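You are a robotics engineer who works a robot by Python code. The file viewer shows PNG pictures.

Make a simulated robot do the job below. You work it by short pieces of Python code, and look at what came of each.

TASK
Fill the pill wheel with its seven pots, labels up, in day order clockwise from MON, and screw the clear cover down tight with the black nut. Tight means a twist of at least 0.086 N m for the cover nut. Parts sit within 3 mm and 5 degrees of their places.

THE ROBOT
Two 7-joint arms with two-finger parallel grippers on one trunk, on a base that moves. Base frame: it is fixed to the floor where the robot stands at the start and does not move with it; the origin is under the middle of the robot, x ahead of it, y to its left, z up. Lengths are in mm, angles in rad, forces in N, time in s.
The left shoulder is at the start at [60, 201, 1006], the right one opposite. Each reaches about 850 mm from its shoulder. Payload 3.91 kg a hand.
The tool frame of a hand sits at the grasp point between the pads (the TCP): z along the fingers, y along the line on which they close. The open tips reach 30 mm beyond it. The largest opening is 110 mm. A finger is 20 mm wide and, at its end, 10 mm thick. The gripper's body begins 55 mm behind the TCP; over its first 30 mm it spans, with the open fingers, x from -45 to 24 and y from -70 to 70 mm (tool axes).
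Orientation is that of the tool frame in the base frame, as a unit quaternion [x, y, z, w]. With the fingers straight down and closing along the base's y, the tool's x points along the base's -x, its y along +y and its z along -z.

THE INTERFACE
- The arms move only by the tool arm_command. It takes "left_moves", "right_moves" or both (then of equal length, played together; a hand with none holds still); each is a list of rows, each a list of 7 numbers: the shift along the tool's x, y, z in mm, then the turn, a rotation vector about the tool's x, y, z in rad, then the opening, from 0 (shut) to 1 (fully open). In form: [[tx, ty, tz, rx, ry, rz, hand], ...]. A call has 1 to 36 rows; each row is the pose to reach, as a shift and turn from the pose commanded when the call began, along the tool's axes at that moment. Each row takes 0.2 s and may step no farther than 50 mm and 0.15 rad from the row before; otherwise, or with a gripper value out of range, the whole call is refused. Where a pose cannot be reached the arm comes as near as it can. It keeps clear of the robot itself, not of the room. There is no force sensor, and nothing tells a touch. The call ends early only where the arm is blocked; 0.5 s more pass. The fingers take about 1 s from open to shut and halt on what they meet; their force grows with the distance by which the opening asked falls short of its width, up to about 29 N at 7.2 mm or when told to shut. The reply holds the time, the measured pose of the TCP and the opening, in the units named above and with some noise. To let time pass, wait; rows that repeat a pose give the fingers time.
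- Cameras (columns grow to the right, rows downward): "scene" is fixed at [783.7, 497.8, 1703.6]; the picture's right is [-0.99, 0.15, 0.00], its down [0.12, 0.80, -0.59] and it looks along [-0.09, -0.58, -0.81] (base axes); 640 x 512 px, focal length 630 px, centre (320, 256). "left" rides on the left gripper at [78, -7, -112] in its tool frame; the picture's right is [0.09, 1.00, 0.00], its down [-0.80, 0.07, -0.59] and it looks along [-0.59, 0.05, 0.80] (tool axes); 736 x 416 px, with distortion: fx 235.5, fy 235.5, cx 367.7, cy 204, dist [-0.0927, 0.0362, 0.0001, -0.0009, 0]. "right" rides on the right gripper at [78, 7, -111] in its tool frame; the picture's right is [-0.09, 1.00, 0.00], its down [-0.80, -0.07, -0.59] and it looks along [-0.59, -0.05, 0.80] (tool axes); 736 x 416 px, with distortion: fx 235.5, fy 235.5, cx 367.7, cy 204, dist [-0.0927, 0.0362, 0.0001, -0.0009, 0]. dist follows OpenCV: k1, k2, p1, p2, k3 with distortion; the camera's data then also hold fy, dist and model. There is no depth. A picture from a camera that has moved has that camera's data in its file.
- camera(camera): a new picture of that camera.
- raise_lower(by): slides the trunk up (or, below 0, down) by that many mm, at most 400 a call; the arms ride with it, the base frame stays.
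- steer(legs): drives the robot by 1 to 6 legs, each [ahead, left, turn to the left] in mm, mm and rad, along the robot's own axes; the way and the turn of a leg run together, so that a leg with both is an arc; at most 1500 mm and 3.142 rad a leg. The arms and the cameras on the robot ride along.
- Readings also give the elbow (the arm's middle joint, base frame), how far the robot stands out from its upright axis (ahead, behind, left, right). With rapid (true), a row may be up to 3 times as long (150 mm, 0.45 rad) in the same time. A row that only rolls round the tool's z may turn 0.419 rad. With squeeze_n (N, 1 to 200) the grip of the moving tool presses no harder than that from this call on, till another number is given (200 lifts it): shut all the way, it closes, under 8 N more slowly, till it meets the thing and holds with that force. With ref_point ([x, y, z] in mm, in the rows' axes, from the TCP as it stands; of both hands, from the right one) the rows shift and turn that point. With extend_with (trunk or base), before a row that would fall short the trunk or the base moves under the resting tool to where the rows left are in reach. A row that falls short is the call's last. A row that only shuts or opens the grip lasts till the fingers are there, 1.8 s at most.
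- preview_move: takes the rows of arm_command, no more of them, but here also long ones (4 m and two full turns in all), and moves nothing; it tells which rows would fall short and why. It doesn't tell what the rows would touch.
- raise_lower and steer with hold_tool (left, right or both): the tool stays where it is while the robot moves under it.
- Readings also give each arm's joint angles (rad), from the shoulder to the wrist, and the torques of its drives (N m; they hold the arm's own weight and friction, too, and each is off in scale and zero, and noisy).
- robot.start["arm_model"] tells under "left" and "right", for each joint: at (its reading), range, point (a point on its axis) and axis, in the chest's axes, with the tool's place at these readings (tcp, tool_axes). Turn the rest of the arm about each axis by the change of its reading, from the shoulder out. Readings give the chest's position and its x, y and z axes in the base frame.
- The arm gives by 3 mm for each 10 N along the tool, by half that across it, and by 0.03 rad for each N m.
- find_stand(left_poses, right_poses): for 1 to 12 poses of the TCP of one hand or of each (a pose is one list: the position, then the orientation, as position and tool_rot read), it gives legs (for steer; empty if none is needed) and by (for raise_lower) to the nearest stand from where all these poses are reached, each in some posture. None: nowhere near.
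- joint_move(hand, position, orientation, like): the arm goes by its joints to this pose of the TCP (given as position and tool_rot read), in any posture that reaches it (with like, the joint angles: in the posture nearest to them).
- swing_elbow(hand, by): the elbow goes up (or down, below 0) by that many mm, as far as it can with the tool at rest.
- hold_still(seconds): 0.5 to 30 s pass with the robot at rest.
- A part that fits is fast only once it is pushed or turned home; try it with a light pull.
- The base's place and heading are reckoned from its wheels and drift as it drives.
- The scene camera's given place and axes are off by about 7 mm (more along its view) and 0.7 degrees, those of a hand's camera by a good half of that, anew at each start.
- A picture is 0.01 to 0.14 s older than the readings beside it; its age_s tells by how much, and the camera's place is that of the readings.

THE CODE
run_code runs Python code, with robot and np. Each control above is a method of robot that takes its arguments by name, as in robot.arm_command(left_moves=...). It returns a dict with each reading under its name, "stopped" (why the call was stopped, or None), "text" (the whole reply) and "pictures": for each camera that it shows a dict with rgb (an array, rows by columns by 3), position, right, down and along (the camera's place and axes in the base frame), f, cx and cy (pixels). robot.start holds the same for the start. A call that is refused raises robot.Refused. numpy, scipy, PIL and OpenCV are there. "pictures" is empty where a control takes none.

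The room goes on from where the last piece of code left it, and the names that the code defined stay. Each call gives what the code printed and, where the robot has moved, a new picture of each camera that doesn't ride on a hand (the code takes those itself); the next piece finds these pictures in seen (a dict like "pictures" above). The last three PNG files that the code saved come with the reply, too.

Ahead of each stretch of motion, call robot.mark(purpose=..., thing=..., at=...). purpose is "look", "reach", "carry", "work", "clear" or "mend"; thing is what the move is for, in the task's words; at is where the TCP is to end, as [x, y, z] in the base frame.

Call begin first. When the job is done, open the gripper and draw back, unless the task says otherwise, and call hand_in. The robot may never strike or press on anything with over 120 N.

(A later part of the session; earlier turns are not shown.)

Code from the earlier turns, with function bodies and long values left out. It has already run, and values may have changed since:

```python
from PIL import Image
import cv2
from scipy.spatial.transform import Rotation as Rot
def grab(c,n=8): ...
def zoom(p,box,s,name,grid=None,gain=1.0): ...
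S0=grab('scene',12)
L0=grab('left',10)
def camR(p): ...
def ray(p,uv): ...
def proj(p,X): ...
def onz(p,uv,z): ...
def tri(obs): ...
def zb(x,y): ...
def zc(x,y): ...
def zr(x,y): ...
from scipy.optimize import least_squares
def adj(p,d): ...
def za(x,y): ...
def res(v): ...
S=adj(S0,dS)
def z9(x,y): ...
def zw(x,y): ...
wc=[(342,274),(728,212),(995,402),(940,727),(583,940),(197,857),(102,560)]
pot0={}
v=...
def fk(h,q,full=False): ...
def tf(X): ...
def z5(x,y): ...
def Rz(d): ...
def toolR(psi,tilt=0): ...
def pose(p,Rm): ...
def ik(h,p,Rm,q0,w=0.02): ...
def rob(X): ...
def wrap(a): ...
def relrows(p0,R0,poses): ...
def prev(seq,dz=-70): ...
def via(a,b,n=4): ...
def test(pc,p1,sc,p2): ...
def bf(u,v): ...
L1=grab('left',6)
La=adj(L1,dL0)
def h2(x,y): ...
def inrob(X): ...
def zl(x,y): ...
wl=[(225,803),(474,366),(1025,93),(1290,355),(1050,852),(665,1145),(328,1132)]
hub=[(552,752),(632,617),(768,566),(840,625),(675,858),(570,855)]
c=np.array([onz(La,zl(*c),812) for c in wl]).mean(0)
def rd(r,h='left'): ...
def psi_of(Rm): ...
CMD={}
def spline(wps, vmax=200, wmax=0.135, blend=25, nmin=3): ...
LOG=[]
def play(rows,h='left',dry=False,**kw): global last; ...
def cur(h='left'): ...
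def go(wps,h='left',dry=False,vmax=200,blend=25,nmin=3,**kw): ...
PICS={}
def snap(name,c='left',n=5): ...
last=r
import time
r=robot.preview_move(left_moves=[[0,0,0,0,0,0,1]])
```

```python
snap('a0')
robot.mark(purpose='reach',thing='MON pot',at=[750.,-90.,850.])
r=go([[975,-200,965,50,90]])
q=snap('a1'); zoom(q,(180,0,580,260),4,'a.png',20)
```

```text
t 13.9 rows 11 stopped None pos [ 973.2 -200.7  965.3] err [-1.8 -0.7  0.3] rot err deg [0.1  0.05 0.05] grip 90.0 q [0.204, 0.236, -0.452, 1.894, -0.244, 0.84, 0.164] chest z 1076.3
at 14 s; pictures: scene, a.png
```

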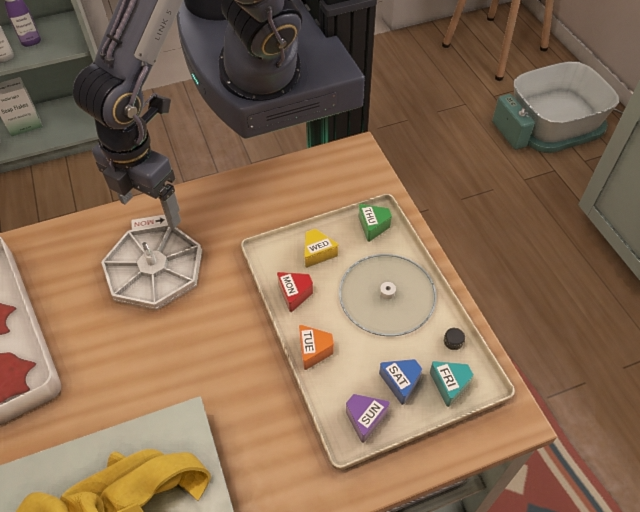

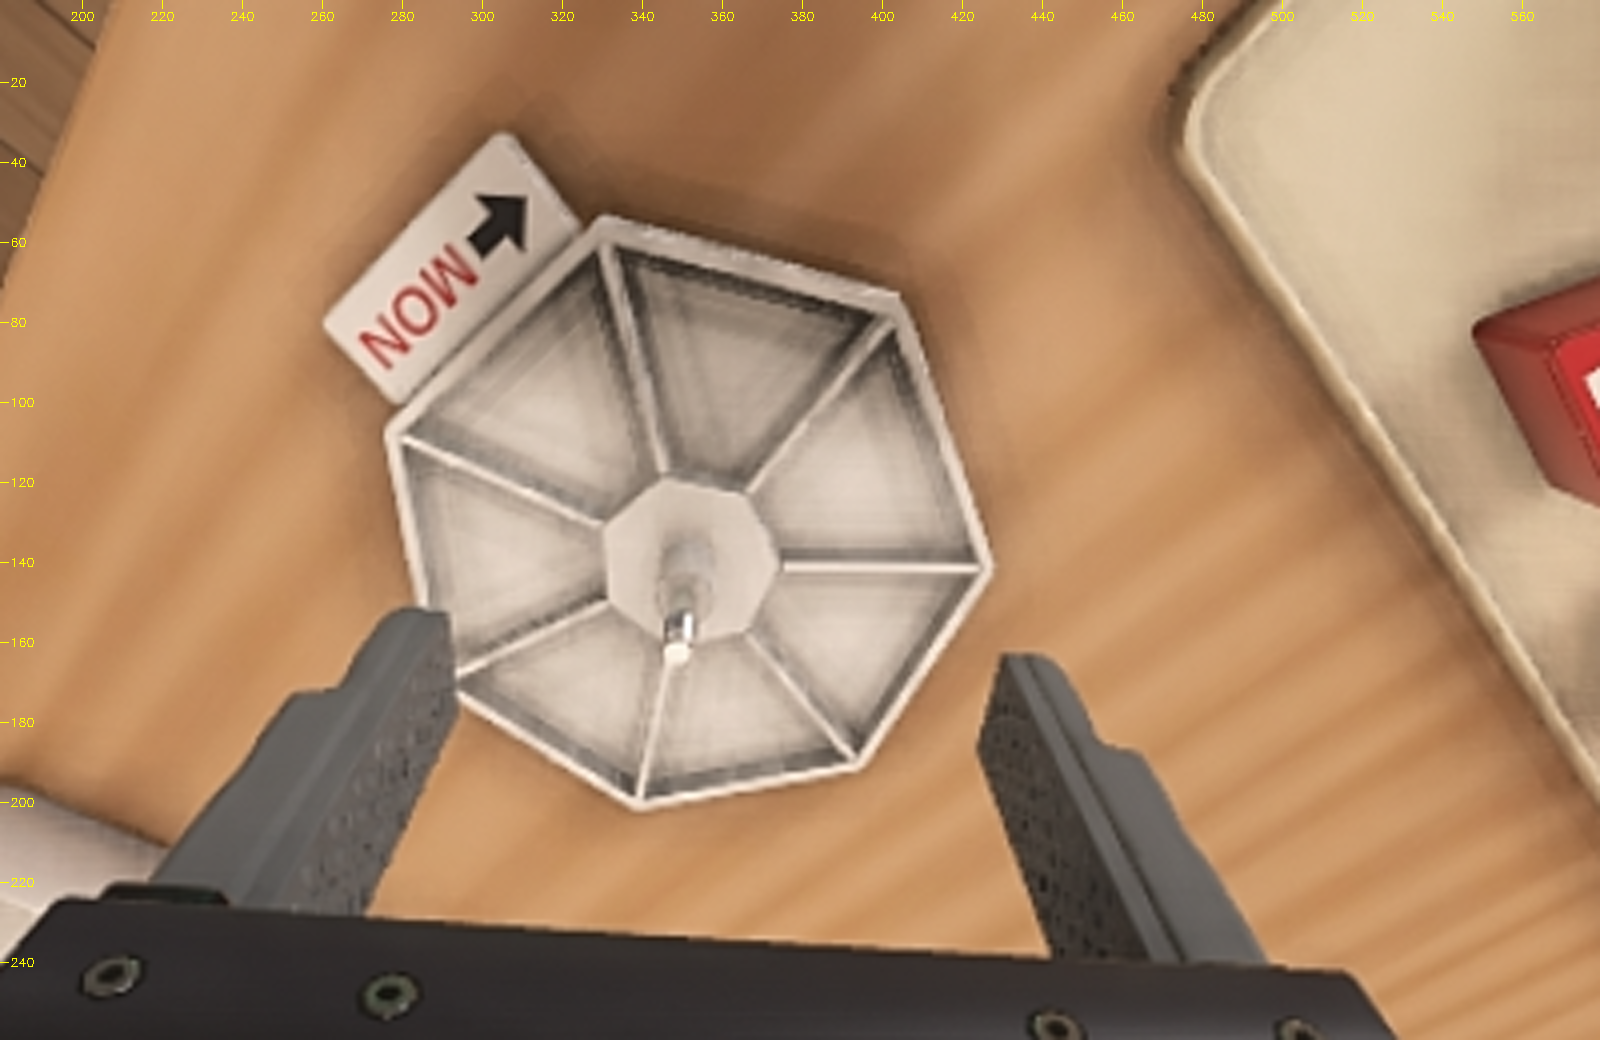

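```python
from scipy.ndimage import map_coordinates,gaussian_filter1d
PICS['L0']=L0;PICS['L1']=L1
offs=[(q['tR'].T@(q['position']-q['tp']),q['tR'].T@camR(q)) for q in PICS.values()]
print(np.array([o[0] for o in offs]))
Xr=Rot.from_matrix(np.array([o[1] for o in offs])).mean().as_matrix(); print(Xr.T*100)
q=PICS['a1']
zoom(q,(235,140,315,235),11,'a.png',10,1.5); zoom(q,(410,150,500,245),11,'b.png',10,1.5)
zoom(q,(320,110,385,175),14,'c.png',10)
```

```text
[[  77.77   -5.63 -110.83]
 [  76.95   -4.84 -110.37]
 [  79.09   -5.96 -108.9 ]
 [  78.91   -6.4  -112.2 ]]
[[  8.78  99.61  -0.12]
 [-80.21   7.   -59.31]
 [-59.07   5.31  80.51]]
at 14 s; pictures: a.png, b.png, c.png
```

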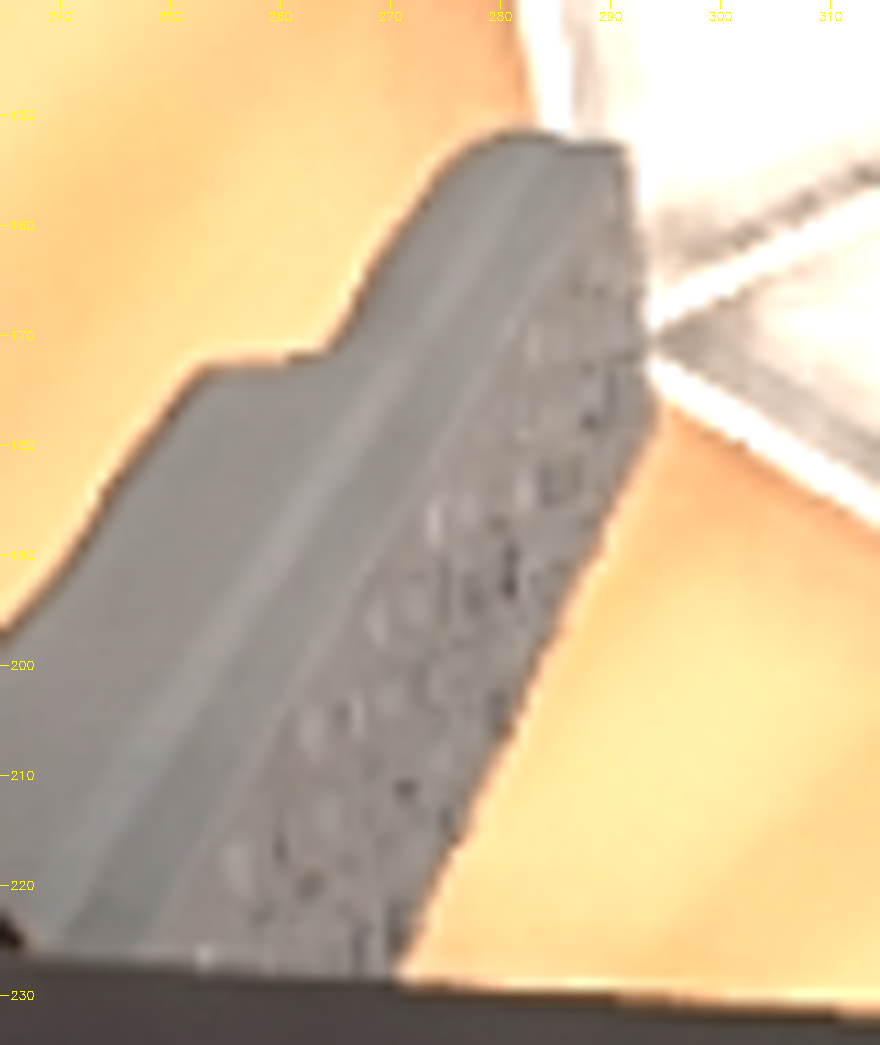

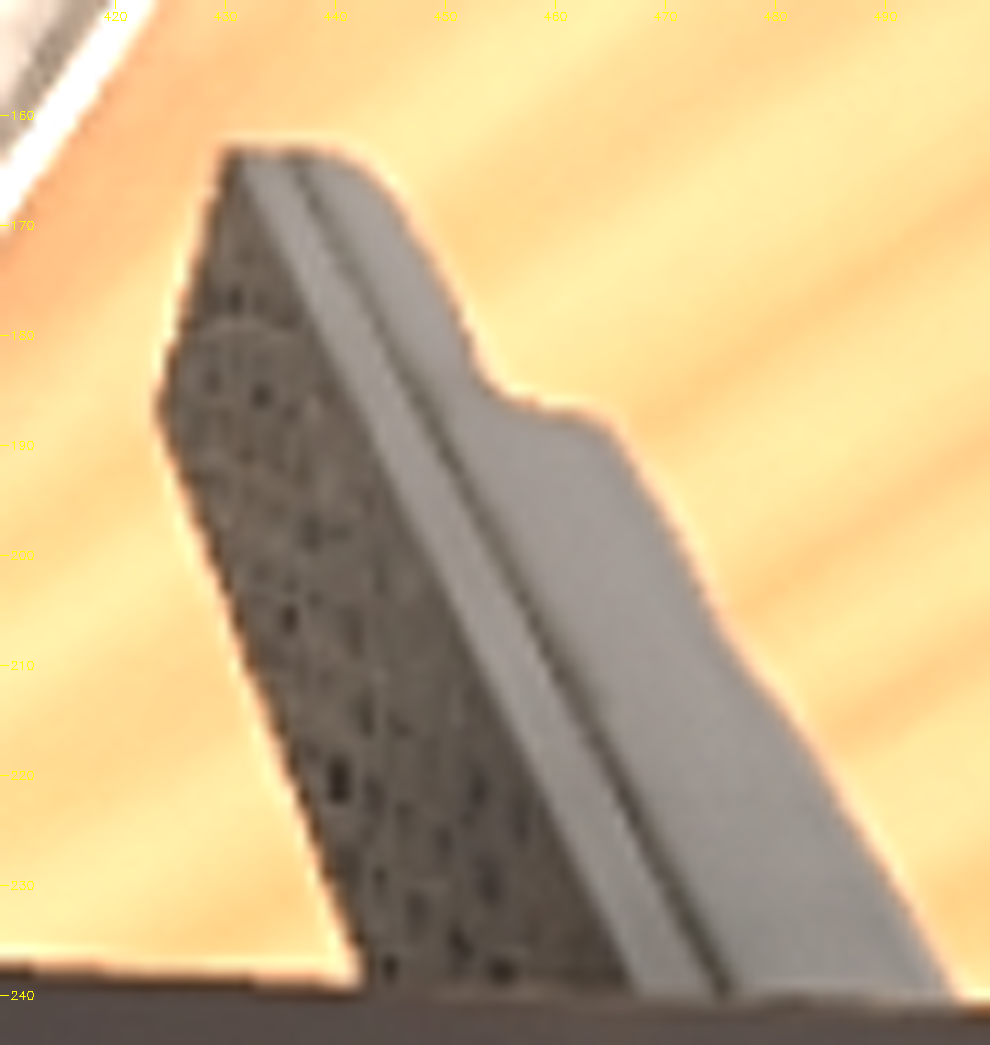

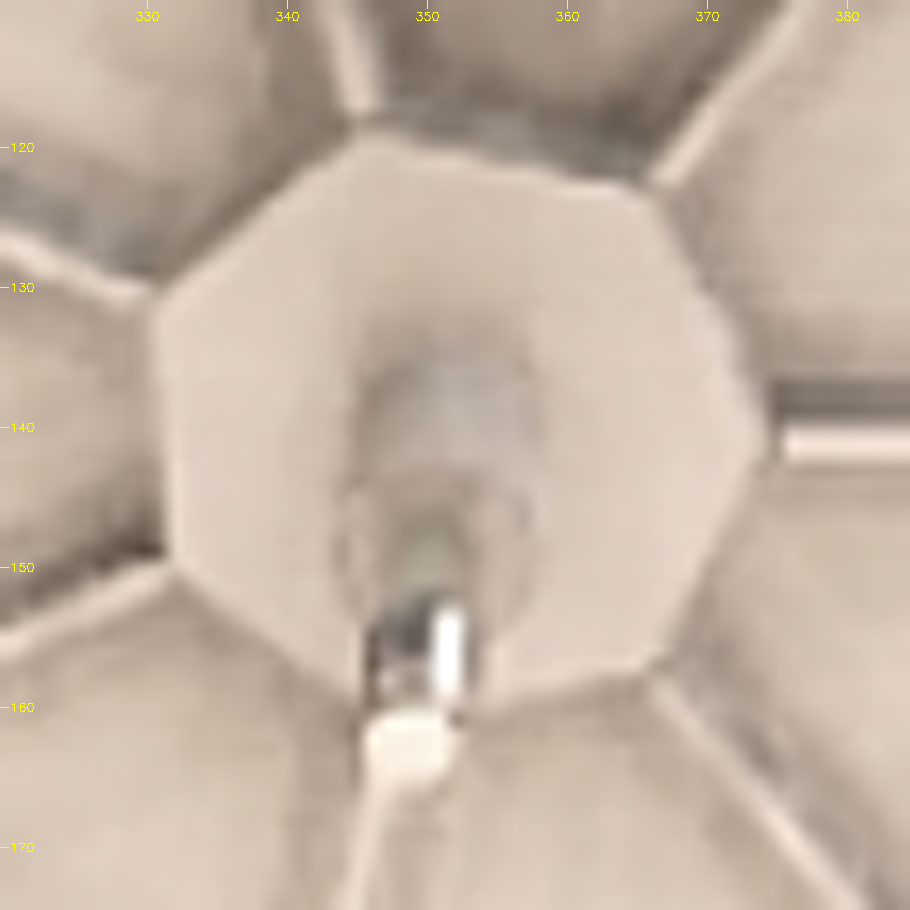

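```python
XP=np.array([78.,-6.6,-111.6]); XR=np.stack([[0.089,0.996,0],[-0.8011,0.0716,-0.5942],[-0.5918,0.0529,0.8043]],1); XR=Rot.from_matrix(XR).as_matrix()
def toolpose(q):
    R2=camR(q)@XR.T; p2=q['position']-R2@XP
    Rm=Rot.from_matrix(np.array([q['tR'],R2])).mean().as_matrix()
    return (q['tp']+p2)/2,Rm
def mkcam(q,he,dv=np.zeros(6),tool=False):
    if 'T' not in q: q['T']=toolpose(q)
    p,Rm=(np.zeros(3),np.eye(3)) if tool else q['T']
    p=p+dv[:3]; Rm=Rot.from_rotvec(dv[3:]).as_matrix()@Rm
    Rc=Rm@Rot.from_rotvec(he[3:]).as_matrix()@XR
    return dict(position=p+Rm@(XP+he[:3]),right=Rc[:,0],down=Rc[:,1],along=Rc[:,2],f=q['f'],fy=q['fy'],cx=q['cx'],cy=q['cy'],dist=q['dist'])
def seg(a,b,n,m0=0.1,m1=None):
    a=np.array(a,float);b=np.array(b,float); t=np.linspace(m0,1-(m0 if m1 is None else m1),n)[:,None]; d=(b-a)/np.linalg.norm(b-a)
    return a+(b-a)*t,np.tile(d,(n,1))
def search(img,uv,nrm,w,pol,thr=6):
    # img: HxWx3 ; pol: None (colour edge) or (N,3) weights, edge = rise along nrm
    s=np.arange(-w-1.5,w+1.51,0.25); tg=np.stack([-nrm[:,1],nrm[:,0]],1)
    prof=0
    for o in (-1,0,1):
        Pn=uv[:,None,:]+s[None,:,None]*nrm[:,None,:]+o*tg[:,None,:]
        prof=prof+np.stack([map_coordinates(img[...,c],[Pn[...,1],Pn[...,0]],order=1,mode='nearest') for c in range(3)],-1)/3
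    g=gaussian_filter1d(prof,2.0,axis=1,order=1)*4
    g=np.linalg.norm(g,axis=2)/1.7 if pol is None else np.einsum('nsc,nc->ns',g,np.broadcast_to(pol,(len(uv),3)))
    sc=g*np.exp(-0.5*(s/(w*1.0))**2); pk=np.zeros_like(g,bool); pk[:,1:-1]=(g[:,1:-1]>=g[:,:-2])&(g[:,1:-1]>=g[:,2:]); pk[:,np.abs(s)>w]=False
    sc=np.where(pk,sc,-1); i=np.clip(sc.argmax(1),1,len(s)-2); k=np.arange(len(uv))
    a,b,c=g[k,i-1],g[k,i],g[k,i+1]; den=a-2*b+c; off=np.where(np.abs(den)>1e-9,0.5*(a-c)/np.where(np.abs(den)>1e-9,den,1),0)
    return s[i]+0.25*np.clip(off,-1,1),(sc.max(1)>0)&(b>thr),b
def measure(cam,img,Pw,Tn,Nin,w,pol,mask=None,thr=6):
    uv=proj(cam,Pw); t=proj(cam,Pw+Tn*0.5)-uv; t/=np.linalg.norm(t,axis=1)[:,None]; n=np.stack([-t[:,1],t[:,0]],1)
    if Nin is not None: n*=np.sign(np.sum((proj(cam,Pw+Nin*0.5)-uv)*n,1))[:,None]
    d,ok,st=search(img,uv,n,w,pol,thr)
    H,W=img.shape[:2]; ok&=(uv[:,0]>3)&(uv[:,0]<W-4)&(uv[:,1]>3)&(uv[:,1]<H-4)&(((Pw-cam['position'])@cam['along'])>20)
    if mask is not None: ok&=~mask[np.clip(uv[:,1].round().astype(int),0,H-1),np.clip(uv[:,0].round().astype(int),0,W-1)]
    return dict(uv=uv+d[:,None]*n,n=n,ok=ok,st=st)
def eres(cam,Pw,m): return (np.sum((proj(cam,Pw)-m['uv'])*m['n'],1))[m['ok']]
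def hullmask(cam,Pw,shape,mask=None):
    if mask is None: mask=np.zeros(shape[:2],np.uint8)
    h=cv2.convexHull(proj(cam,Pw).astype(np.float32)); cv2.fillConvexPoly(mask,(h*16).round().astype(np.int32),1,cv2.LINE_8,4); return mask
def handmask(q,he,dil=2):
    c=mkcam(q,he,tool=True); m=np.zeros(q['rgb'].shape[:2],np.uint8); g=q['g']/2
    for s in (-1,1):
        hullmask(c,[[x,s*(g+y),z] for x in(-10.5,10.5) for y in(0,10.5) for z in(30.5,-50)],m.shape,m)
        hullmask(c,[[x,s*(g+y),z] for x in(-10.5,10.5) for y in(0,17.5) for z in(5,-50)],m.shape,m)
    cv2.fillPoly(m,[np.array([[0,416],[140,262],[175,216],[225,216],[228,224],[520,240],[545,262],[736,416]])],1)
    return cv2.dilate(m,np.ones((2*dil+1,2*dil+1),np.uint8))>0
def fingers(g,fp):
    hw,zt,dg=fp; out=[]
    for s in(-1,1):
        y=s*(g/2+dg)
        out+=[seg([-hw,y,zt],[-hw,y,-12],10),seg([-hw,y,zt],[hw,y,zt],6,.15),seg([hw,y,zt],[hw,y+s*4,zt],2,.35)]
        if s>0: out+=[seg([hw,y,zt],[hw,y,-25],10)]
    return np.vstack([o[0] for o in out]),np.vstack([o[1] for o in out])
A7=2*np.pi/7
def wheel_edges(wp,ws):
    cx,cy,z,yaw=wp; ao,ai,ah,sw,dz=ws; Ps=[];Ts=[];Ns=[]; tn=np.tan(A7/2)
    for i in range(7):
        a=yaw-i*A7; e=np.array([np.cos(a),np.sin(a),0]); t=np.array([-e[1],e[0],0]); c=np.array([cx,cy,z])
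        for r,n,sg,m,zz in((ao,12,-1,.08,0),(ai,12,1,.12,0),(ah,4,-1,.25,dz)):
            if i==0 and r==ao: continue
            p,tt=seg(c+e*r-t*r*tn,c+e*r+t*r*tn,n,m); Ps.append(p+[0,0,zz]);Ts.append(tt);Ns.append(np.tile(sg*e,(n,1)))
        b=a+A7/2; e=np.array([np.cos(b),np.sin(b),0]); t=np.array([-e[1],e[0],0])
        for sg in(-1,1):
            p,tt=seg(c+e*31+sg*sw*t,c+e*78+sg*sw*t,10,0); Ps.append(p);Ts.append(tt);Ns.append(np.tile(-sg*t,(10,1)))
    return np.vstack(Ps),np.vstack(Ts),np.vstack(Ns)
WPOL=np.array([.2,.3,.5])
def overlay(q,items,box,s,name,gain=1.0):
    im=zoom(q,box,s,name,20,gain)
    for uv,col in items:
        for u in uv:
            if np.all(np.abs(u)<2000): cv2.circle(im,(int((u[0]-box[0]+.5)*s),int((u[1]-box[1]+.5)*s)),1,col,-1)
    Image.fromarray(im).save(name)
# start from hand-picked fingertip corners
fc=[([10,-45,30],(291.5,152.9)),([-10,-45,30],(294.7,176.8)),([10,45,30],(430.0,163.0)),([-10,45,30],(423.7,186.3))]
HP=np.array([3,3,3,.005,.005,.005])
s_=least_squares(lambda he:np.r_[np.ravel([(proj(mkcam(PICS['a1'],he,tool=True),a)[0]-b)/.4 for a,b in fc]),he/HP],np.zeros(6),x_scale=HP); HE=s_.x; print(HE*[1,1,1,57.3,57.3,57.3],s_.fun[:8]*.4)
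c=mkcam(PICS['a1'],HE)
w4=[(385,432),(604,213),(900,294),(994,570),(862,768),(637,812)]
W=np.array([onz(c,(180+x/4-.5,y/4-.5),813) for x,y in w4]); print(W, np.linalg.norm(np.diff(W,axis=0),axis=1))
print(onz(c,(351.7,138.7),813))
c=mkcam(PICS['L1'],HE);W=np.array([onz(c,zl(*a),813) for a in wl]); print(W.mean(0),np.linalg.norm(W-W.mean(0),axis=1).mean())
```

```text
[-1.74  4.33  1.85 -0.17 -0.34  0.19] [ 0.45 -1.47  0.11  1.45 -0.09 -0.94 -0.46  1.15]
[[1043.22 -263.18  813.  ]
 [ 961.99 -267.9   813.  ]
 [ 912.96 -211.72  813.  ]
 [ 927.21 -132.61  813.  ]
 [ 995.3   -95.22  813.  ]
 [1068.16 -124.44  813.  ]] [81.36 74.57 80.39 77.68 78.51]
[ 997.99 -186.92  813.  ]
[ 999.35 -185.55  813.  ] 88.86584854081009
at 14 s; pictures: none, as the robot has not moved
```

```python
WP=np.array([998.3,-186.5,813,np.radians(-87)]); WS=np.array([80.3,77,23.5,1.1,-0.5]); FP=np.array([9.2,30,0.])
VS=np.array([.7,.7,.7,.001,.001,.001])
def postmask(cam,wp,shape,m):
    a=np.linspace(0,2*np.pi,10)
    hullmask(cam,[[wp[0]+8*np.cos(t),wp[1]+8*np.sin(t),wp[2]+z] for t in a for z in(0,26)],shape,m)
    return hullmask(cam,[[wp[0]+5*np.cos(t),wp[1]+5*np.sin(t),wp[2]+z] for t in a for z in(20,54)],shape,m)
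wv=['L1','a0','a1']; fv=['L0','L1','a1']; DV={k:np.zeros(6) for k in wv}
for w in (4,2.5,1.5,1.2):
    Mw={};Mf={}
    for k in wv:
        q=PICS[k]; c=mkcam(q,HE,DV[k]); m=postmask(c,WP,q['rgb'].shape,handmask(q,HE).astype(np.uint8))>0
        Mw[k]=measure(c,q['rgb'],*wheel_edges(WP,WS),w,WPOL,m)
    for k in fv:
        q=PICS[k]; Mf[k]=measure(mkcam(q,HE,tool=True),q['rgb'],*fingers(q['g'],FP),None,min(w,2),None)
    def res(v):
        he,wp,ws,fp=v[:6],v[6:10],v[10:15],v[15:18]; dv=v[18:].reshape(-1,6); Pw=wheel_edges(wp,ws)[0]
        r=[eres(mkcam(PICS[k],he,d),Pw,Mw[k])/.5 for k,d in zip(wv,dv)]+[eres(mkcam(PICS[k],he,tool=True),fingers(PICS[k]['g'],fp)[0],Mf[k])/.5 for k in fv]
        r=np.concatenate(r); r=np.sign(r)*np.sqrt(np.log1p(r*r))
        return np.r_[r,he/HP,(dv/VS).ravel(),(fp-[9.5,30,0])/[1,.5,.3],ws[4]/2]
    s_=least_squares(res,np.r_[HE,WP,WS,FP,np.ravel([DV[k] for k in wv])],x_scale='jac'); v=s_.x
    HE,WP,WS,FP=v[:6],v[6:10],v[10:15],v[15:18]; DV=dict(zip(wv,v[18:].reshape(-1,6)))
    print(w,s_.cost,len(s_.fun),HE*[1,1,1,57.3,57.3,57.3],WP*[1,1,1,57.296],WS,FP)
print(v[18:].reshape(-1,6)*[1,1,1,57.3,57.3,57.3]); print(np.sqrt(np.diag(np.linalg.inv(s_.jac.T@s_.jac)))[:18]*np.r_[1,1,1,57.3,57.3,57.3,1,1,1,57.3,np.ones(8)])
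q=PICS['a1'];c=mkcam(q,HE,DV['a1'])
print([ (k,np.std(eres(mkcam(PICS[k],HE,DV[k]),wheel_edges(WP,WS)[0],Mw[k]))) for k in wv])
overlay(q,[(proj(c,wheel_edges(WP,WS)[0]),(255,0,0)),(proj(mkcam(q,HE,tool=True),fingers(q['g'],FP)[0]),(0,255,0))],(245,40,480,240),6,'a.png')
```

```text
Traceback (most recent call last):
  File "code20", line 12, in <module>
    q=PICS[k]; c=mkcam(q,HE,DV[k]); m=postmask(c,WP,q['rgb'].shape,handmask(q,HE).astype(np.uint8))>0
                                                                   ~~~~~~~~^^^^^^
  File "code19", line 41, in handmask
    c=mkcam(q,he,tool=True); m=np.zeros(q['rgb'].shape[:2],np.uint8); g=q['g']/2
                                                                        ~^^^^^
KeyError: 'g'
at 14 s; pictures: none, as the robot has not moved
```

```python
L0['g']=109.8;L1['g']=109.8
for w in (4,2.5,1.5,1.2):
    Mw={};Mf={}
    for k in wv:
        q=PICS[k]; c=mkcam(q,HE,DV[k]); m=postmask(c,WP,q['rgb'].shape,handmask(q,HE).astype(np.uint8))>0
        Mw[k]=measure(c,q['rgb'],*wheel_edges(WP,WS),w,WPOL,m)
    for k in fv:
        q=PICS[k]; Mf[k]=measure(mkcam(q,HE,tool=True),q['rgb'],*fingers(q['g'],FP),None,min(w,2),None)
    def res(v):
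        he,wp,ws,fp=v[:6],v[6:10],v[10:15],v[15:18]; dv=v[18:].reshape(-1,6); Pw=wheel_edges(wp,ws)[0]
        r=[eres(mkcam(PICS[k],he,d),Pw,Mw[k])/.5 for k,d in zip(wv,dv)]+[eres(mkcam(PICS[k],he,tool=True),fingers(PICS[k]['g'],fp)[0],Mf[k])/.5 for k in fv]
        r=np.concatenate(r); r=np.sign(r)*np.sqrt(np.log1p(r*r))
        return np.r_[r,he/HP,(dv/VS).ravel(),(fp-[9.5,30,0])/[1,.5,.3],ws[4]/2]
    s_=least_squares(res,np.r_[HE,WP,WS,FP,np.ravel([DV[k] for k in wv])],x_scale='jac'); v=s_.x
    HE,WP,WS,FP=v[:6],v[6:10],v[10:15],v[15:18]; DV=dict(zip(wv,v[18:].reshape(-1,6)))
    print(w,s_.cost,len(s_.fun),HE*[1,1,1,57.3,57.3,57.3],WP*[1,1,1,57.296],WS,FP)
print(v[18:].reshape(-1,6)*[1,1,1,57.3,57.3,57.3]); print(np.sqrt(np.diag(np.linalg.inv(s_.jac.T@s_.jac)))[:18]*np.r_[1,1,1,57.3,57.3,57.3,1,1,1,57.3,np.ones(8)])
q=PICS['a1'];c=mkcam(q,HE,DV['a1'])
print([ (k,np.std(eres(mkcam(PICS[k],HE,DV[k]),wheel_edges(WP,WS)[0],Mw[k]))) for k in wv])
overlay(q,[(proj(c,wheel_edges(WP,WS)[0]),(255,0,0)),(proj(mkcam(q,HE,tool=True),fingers(q['g'],FP)[0]),(0,255,0))],(245,40,480,240),6,'a.png')
```

```text
4 189.96047310440412 1080 [-2.7   3.43  2.11 -0.49 -0.04  0.1 ] [ 997.52 -185.8   816.6   -87.12] [80.   76.05 23.7   1.52 -0.11] [ 9.56 29.96  0.05]
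2.5 98.99144617622304 1072 [-2.67  3.33  2.12 -0.52 -0.06  0.08] [ 997.52 -185.66  816.74  -87.11] [79.98 76.04 23.73  1.53 -0.17] [ 9.56 29.94  0.04]
1.5 79.0664373799972 1059 [-2.66  3.34  2.12 -0.52 -0.07  0.08] [ 997.56 -185.59  816.66  -87.11] [79.97 76.06 23.74  1.53 -0.18] [ 9.56 29.94  0.04]
1.2 69.71567349039883 1050 [-2.63  3.36  2.1  -0.51 -0.07  0.08] [ 997.6  -185.63  816.71  -87.1 ] [79.96 76.05 23.74  1.52 -0.19] [ 9.57 29.94  0.05]
[[ 0.07  0.21  0.11  0.01 -0.02 -0.03]
 [ 0.06 -0.27 -0.21 -0.02 -0.01  0.  ]
 [-0.13  0.06  0.09  0.    0.02  0.02]]
[0.38 0.26 0.79 0.07 0.08 0.08 0.63 0.88 1.45 0.1  0.23 0.22 0.11 0.04 0.23 0.07 0.49 0.23]
[('L1', np.float64(0.17550491193753862)), ('a0', np.float64(0.16680315510809504)), ('a1', np.float64(0.22070766638632078))]
at 14 s; pictures: a.png
```

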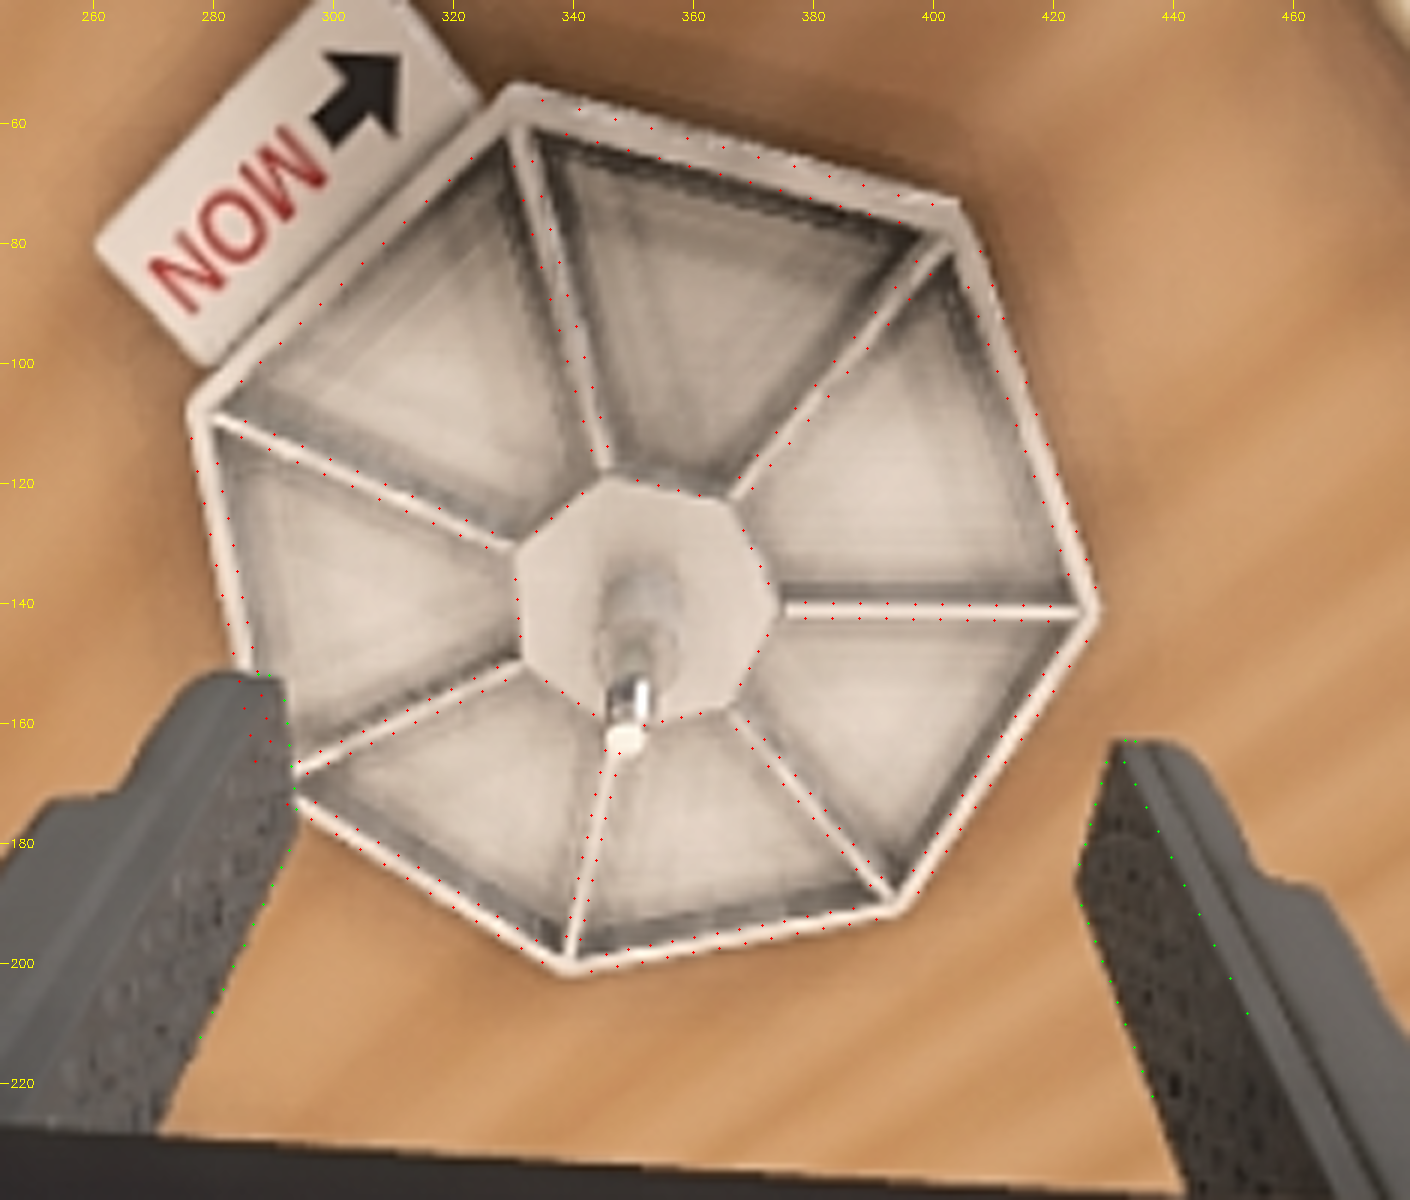

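```python
def old2new(X):
    return (Rz(-0.6)[:2,:2]@(np.array(X[:2])-[986.4,-181.2]))+WP[:2]
POT={k:np.r_[old2new(c),837.5,np.radians(a-0.6)] for k,(c,a) in pot0.items()}
PS=np.array([49.3,31.7,8.8,32.])
def pot_corners(pp,ps):
    d,w,n,h=ps; e=np.array([np.cos(pp[3]),np.sin(pp[3]),0]); t=np.array([-e[1],e[0],0]); c=np.array(pp[:3])
    T=np.array([c+e*d/2-t*w,c+e*d/2+t*w,c-e*d/2+t*n,c-e*d/2-t*n]); return T,T-[0,0,h]
def pot_vis(cam,pp,ps):
    T,B=pot_corners(pp,ps); v=[]
    for i in range(4):
        d=T[(i+1)%4]-T[i]; n=np.array([d[1],-d[0],0]);n/=np.linalg.norm(n); w=cam['position']-(T[i]+T[(i+1)%4])/2; v.append(n@w/np.linalg.norm(w))
    return v
def pot_edges(pp,ps,vis,bottom=True):
    T,B=pot_corners(pp,ps); out=[]
    for i in range(4):
        j=(i+1)%4; n=4 if i==2 else 12; m=.25 if i==2 else .1
        if vis[i]<-0.0 or vis[i]>0.1: out.append(seg(T[i],T[j],n,m))
        if vis[i]>0.1 and bottom: out.append(seg(B[i],B[j],n,m))
    return np.vstack([o[0] for o in out]),np.vstack([o[1] for o in out])
for k in POT: print(k,POT[k]*[1,1,1,57.296])
q=PICS['a1'];c=mkcam(q,HE,DV['a1'])
overlay(q,[(proj(c,pot_edges(POT[k],PS,pot_vis(c,POT[k],PS))[0]),(0,255,255)) for k in POT],(500,0,736,230),5,'b.png')
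p=POT['MON']
r=go([[p[0],p[1],892,np.degrees(p[3])+90,66]])
q=snap('MONh'); c=mkcam(q,HE)
overlay(q,[(proj(c,pot_edges(POT[k],PS,pot_vis(c,POT[k],PS))[0]),(0,255,255)) for k in POT],(160,0,660,260),3,'a.png')
```

```text
MON [755.49 -89.86 837.5   11.48]
TUE [739.84  22.75 837.5    0.86]
WED [ 711.36 -171.74  837.5   103.5 ]
THU [ 594.44 -212.27  837.5     2.31]
FRI [544.23 112.08 837.5   10.98]
SAT [617.13  95.3  837.5   22.18]
SUN [691.46 141.97 837.5  132.56]
t 16.1 rows 9 stopped None pos [754.  -89.9 893.9] err [-1.49 -0.04  1.9 ] rot err deg [ 0.25 -0.06  0.13] grip 66.8 q [0.827, 0.372, -0.62, 1.806, 0.236, 0.688, 0.019] chest z 1076.3
at 16 s; pictures: scene, b.png, a.png
```

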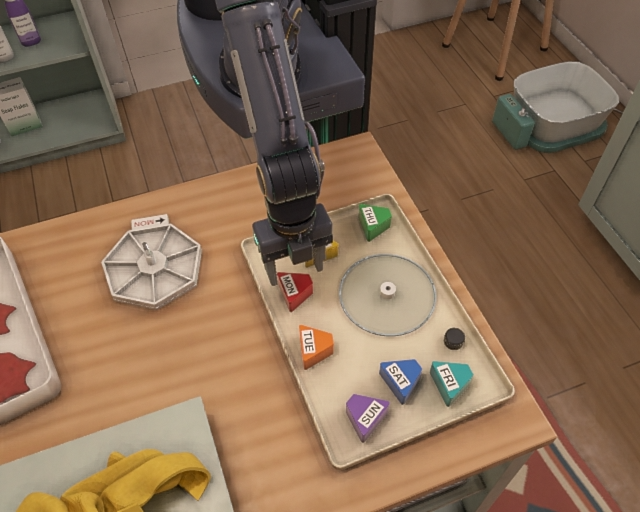

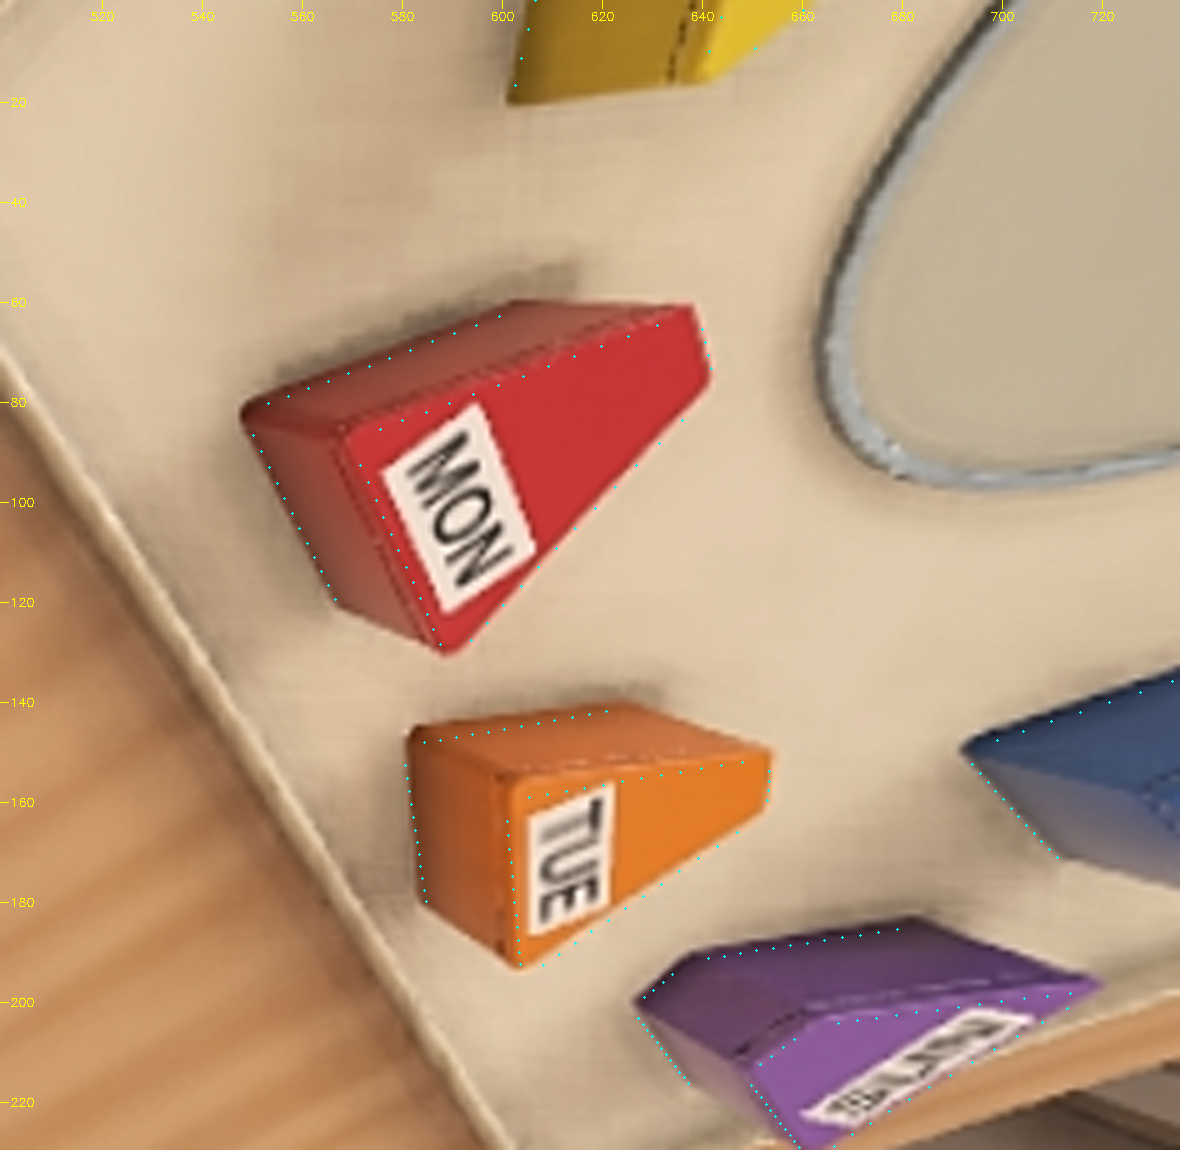

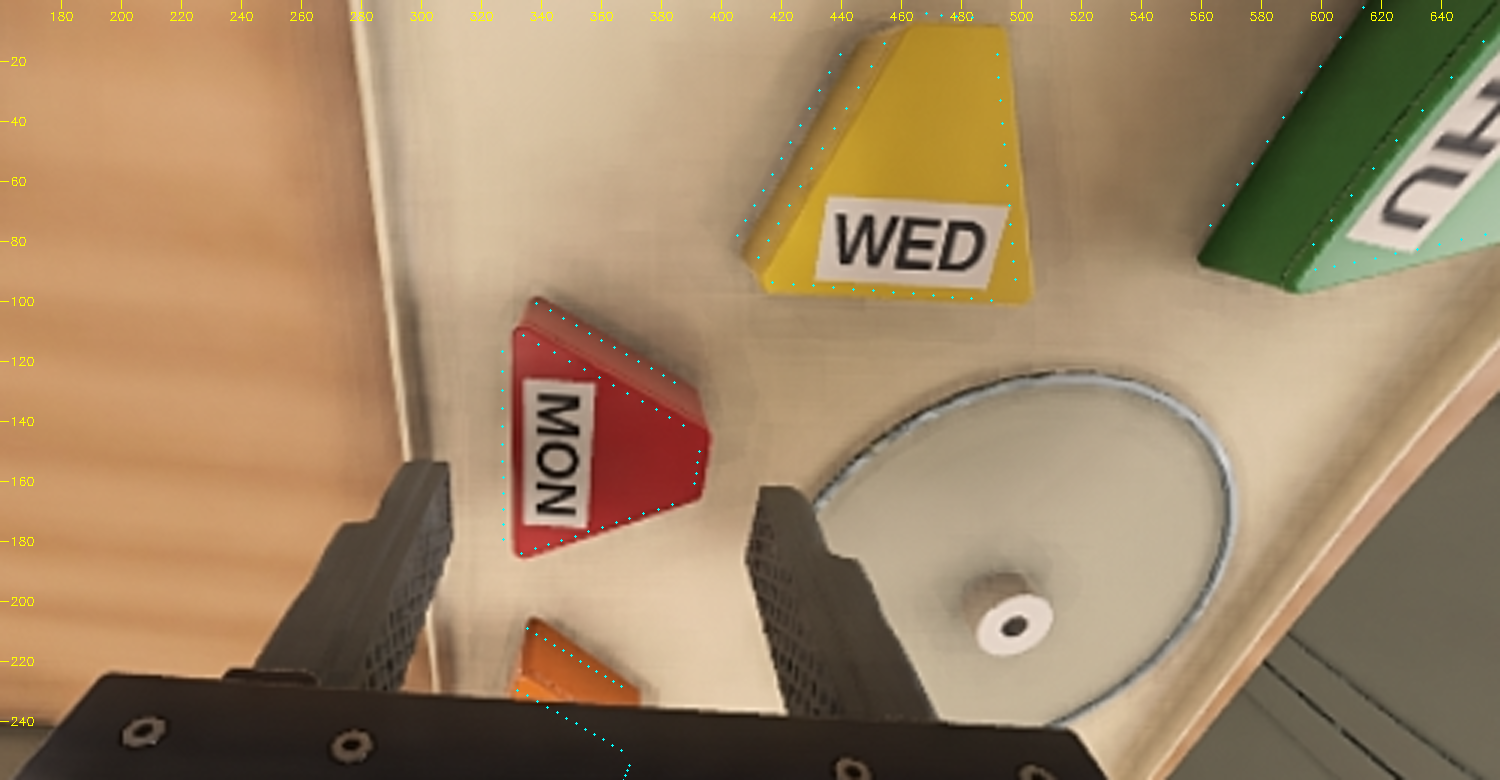

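```python
PS=np.array([49.3,31.7,8.8,32.,13.3,20.,8.7])  # depth, wide/2, narrow/2, height, label centre, label half length, half width
def pot_corners(pp,ps):
    d,w,n,h=ps[:4]; Rm=pot_R(pp); e=Rm[:,0]; t=Rm[:,1]; c=np.array(pp[:3])
    T=np.array([c+e*d/2-t*w,c+e*d/2+t*w,c-e*d/2+t*n,c-e*d/2-t*n]); return T,T-Rm[:,2]*h
def pot_R(pp):
    Rm=Rot.from_euler('z',pp[3]).as_matrix()
    return Rm if len(pp)==4 else Rm@Rot.from_rotvec([pp[4],pp[5],0]).as_matrix()
def pot_edges(pp,ps,vis,bottom=True):
    T,B=pot_corners(pp,ps); out=[]
    for i in range(4):
        j=(i+1)%4; n=4 if i==2 else 12; m=.25 if i==2 else .1
        if vis[i]<-0.03: out.append(seg(T[i],T[j],n,m))
        if vis[i]>0.06 and bottom: out.append(seg(B[i],B[j],n,m))
    Rm=pot_R(pp); e=Rm[:,0]; t=Rm[:,1]; c=np.array(pp[:3])+e*ps[4]
    for s in(-1,1): out+=[seg(c+s*e*ps[6]-t*ps[5],c+s*e*ps[6]+t*ps[5],8,.1),seg(c+s*t*ps[5]-e*ps[6],c+s*t*ps[5]+e*ps[6],4,.25)]
    return np.vstack([o[0] for o in out]),np.vstack([o[1] for o in out])
def potmask(cam,pots,shape,m,skip=None,dil=2,front=None):
    mm=np.zeros(shape[:2],np.uint8)
    for k,pp in pots.items():
        if k==skip: continue
        if front is not None and np.linalg.norm(pp[:3]-cam['position'])>np.linalg.norm(front[:3]-cam['position']): continue
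        C=np.vstack(pot_corners(pp,PS)); cc=(C-cam['position'])@camR(cam)
        if cc[:,2].min()<20 or np.abs(cc[:,:2]/cc[:,2:]).max()>2.2: continue
        hullmask(cam,C,shape,mm)
    return m|(cv2.dilate(mm,np.ones((2*dil+1,2*dil+1),np.uint8))>0)
q=PICS['MONh'];c=mkcam(q,HE)
lab=[onz(c,(160+x/3-.5,y/3-.5),837.5) for x,y in [(525,378),(596,382),(586,529),(523,526)]]; cor=[onz(c,(160+x/3-.5,y/3-.5),837.5) for x,y in [(512,322),(513,561),(701,498),(712,432)]]
cc=np.mean(cor,0); e=np.mean(cor[:2],0)-np.mean(cor[2:],0); a=np.arctan2(e[1],e[0]); print(cc,np.degrees(a),[(Rz(-np.degrees(a))@(l-cc))[:2] for l in lab+cor])
POT['MON']=np.r_[cc,a]
cor=[onz(c,(160+x/3-.5,y/3-.5),837.5) for x,y in [(760,294),(1034,304),(1004,25),(912,28)]]; e=np.mean(cor[:2],0)-np.mean(cor[2:],0); POT['WED']=np.r_[np.mean(cor,0),np.arctan2(e[1],e[0])]; print(POT['WED'])
# scene camera moved into the present reading frame
Rs=Rz(-0.6); SC=dict(S); SC['position']=np.r_[old2new(S['position']),S['position'][2]+2]
for k in('right','down','along'): SC[k]=Rs@S[k]
SC['rgb']=S0['rgb']
```

```text
[753.27 -90.75 837.5 ] 12.264307204823647 [array([ 21.35, -19.47]), array([  4.53, -19.63]), array([ 5.17, 20.67]), array([22.11, 20.89]), array([ 24.27, -32.25]), array([25.  , 32.25]), array([-24.5 ,   9.18]), array([-24.76,  -9.18])]
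[ 708.09 -171.17  837.5     1.84]
at 16 s; pictures: none, as the robot has not moved
```

```python
PS=np.array([49.3,32.2,9.1,32.,13.2,20.1,8.4])
DSC=np.zeros(6); SCP=np.array([5,5,5,.01,.01,.01])
VIEWS={'L1':dict(wheel=1,pots=[]),'a0':dict(wheel=1,pots=[]),'a1':dict(wheel=1,pots=['MON','TUE','SUN']),'MONh':dict(wheel=0,pots=['MON','WED','THU'])}
FV=['L0','a1','MONh']; POT0={k:v.copy() for k,v in POT.items()}; NAMES=list(POT)
def rob_(r): return np.sign(r)*np.sqrt(np.log1p(r*r))
def bundle(ws_=(4,2.5,1.5,1.2)):
    global HE,WP,WS,FP,PS,DSC,sB
    vk=list(VIEWS)
    for k in vk: DV.setdefault(k,np.zeros(6))
    for w in ws_:
        items=[]
        for k in vk+['scene']:
            sc=k=='scene'; q=SC if sc else PICS[k]; c=adj(SC,DSC) if sc else mkcam(q,HE,DV[k]); sh=q['rgb'].shape
            V_=dict(wheel=1,pots=NAMES) if sc else VIEWS[k]
            m0=np.zeros(sh[:2],bool) if sc else handmask(q,HE)
            if V_['wheel']: items.append((k,'wheel',None,measure(c,q['rgb'],*wheel_edges(WP,WS),min(w,2.5),WPOL,(postmask(c,WP,sh,m0.astype(np.uint8))>0)|V_.get('mask',False))))
            for n in V_['pots']:
                vis=pot_vis(c,POT0[n],PS); m=potmask(c,{j:POT0[j] for j in V_.get('present',NAMES)},sh,m0,n,front=POT0[n])
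                items.append((k,n,vis,measure(c,q['rgb'],*pot_edges(POT0[n],PS,vis),None,w if not sc else min(w,2),None,m,12)))
        Mf={k:measure(mkcam(PICS[k],HE,tool=True),PICS[k]['rgb'],*fingers(PICS[k]['g'],FP),None,1.5,None) for k in FV}
        def unpack(v): return v[:6],v[6:10],v[10:15],v[15:18],v[18:25],v[25:31],v[31],v[32:53].reshape(7,3),v[53:53+len(FV)],v[53+len(FV):].reshape(-1,6)
        def res(v):
            he,wp,ws,fp,ps,dsc,zt,pp,dg,dv=unpack(v); Pw=wheel_edges(wp,ws)[0]
            cams={k:mkcam(PICS[k],he,d) for k,d in zip(vk,dv)}; cams['scene']=adj(SC,dsc); r=[]
            for k,n,vis,m in items:
                if n=='wheel': r.append(eres(cams[k],Pw,m)/.5)
                else: x=pp[NAMES.index(n)]; r.append(eres(cams[k],pot_edges(np.r_[x[:2],zt,x[2]],ps,vis)[0],m)/.5)
            r+=[eres(mkcam(PICS[k],he,tool=True),fingers(PICS[k]['g']+d,fp)[0],Mf[k])/.5 for k,d in zip(FV,dg)]
            return np.r_[rob_(np.concatenate(r)),he/HP,(dv/VS).ravel(),(fp-[9.5,30,0])/[1,.5,.3],ws[4]/2,dsc/SCP,dg/.4]
        v0=np.r_[HE,WP,WS,FP,PS,DSC,POT0['MON'][2],np.ravel([POT0[n][[0,1,3]] for n in NAMES]),np.zeros(len(FV)),np.ravel([DV[k] for k in vk])]
        sB=least_squares(res,v0,x_scale='jac',max_nfev=12)
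        HE,WP,WS,FP,PS,DSC,zt,pp,dg,dv=unpack(sB.x); DV.update(zip(vk,dv))
        for n,x in zip(NAMES,pp): POT0[n]=np.r_[x[:2],zt,x[2]]
    print('cost',sB.cost,len(sB.fun),'\nHE',HE*[1,1,1,57.3,57.3,57.3],'\nWP',WP*[1,1,1,57.296],'WS',WS,'FP',FP,'\nPS',PS,'DSC',DSC*[1,1,1,57.3,57.3,57.3],dg)
    print(dict(zip(vk,(dv*[1,1,1,57.3,57.3,57.3]).round(2).tolist())))
    print('sd',np.sqrt(np.diag(np.linalg.pinv(sB.jac.T@sB.jac)))[:32]*np.r_[1,1,1,57.3,57.3,57.3,1,1,1,57.3,np.ones(22)])
    for n in NAMES: print(n,POT0[n]*[1,1,1,57.296])
t0=time.time();bundle();print(time.time()-t0)
q=PICS['MONh'];c=mkcam(q,HE,DV['MONh'])
overlay(q,[(proj(c,pot_edges(POT0[k],PS,pot_vis(c,POT0[k],PS))[0]),(0,255,255)) for k in POT0],(280,0,660,240),4,'a.png')
c=adj(SC,DSC)
overlay(SC,[(proj(c,pot_edges(POT0[k],PS,pot_vis(c,POT0[k],PS))[0]),(0,255,255)) for k in POT0],(260,190,490,450),5,'b.png')
```

```text
cost 158.3934444482173 2114 
HE [-2.27  3.11  1.76 -0.58 -0.1   0.03] 
WP [ 996.96 -185.53  817.15  -87.09] WS [80.03 76.06 23.77  1.58 -0.14] FP [ 9.56 30.04  0.25] 
PS [49.76 33.12  9.1  33.82 13.37 20.25  8.73] DSC [ 6.32 -6.09 -6.71 -0.36 -0.16  0.03] [-0.06 -0.06  0.34]
{'L1': [-0.05, 0.11, -0.01, -0.01, -0.01, -0.04], 'a0': [-0.1, -0.37, -0.3, -0.04, -0.01, -0.01], 'a1': [-0.46, 0.22, 0.18, 0.01, 0.04, 0.0], 'MONh': [0.74, 0.04, -0.04, 0.02, 0.03, 0.05]}
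sd [0.47 0.18 0.92 0.05 0.07 0.07 0.5  0.64 1.35 0.08 0.16 0.15 0.09 0.04 0.2  0.09 0.49 0.25 0.17 0.16 0.13 0.18 0.07 0.09 0.05 1.87 2.09 2.05 0.   0.   0.
 1.31]
MON [753.76 -89.66 836.11  11.91]
TUE [737.    23.11 836.11  -1.94]
WED [ 708.35 -171.64  836.11  105.13]
THU [ 591.53 -211.76  836.11    5.26]
FRI [539.1  113.66 836.11  10.67]
SAT [613.19  96.87 836.11  22.25]
SUN [687.22 144.19 836.11 132.2 ]
68.71513628959656
at 16 s; pictures: a.png, b.png
```

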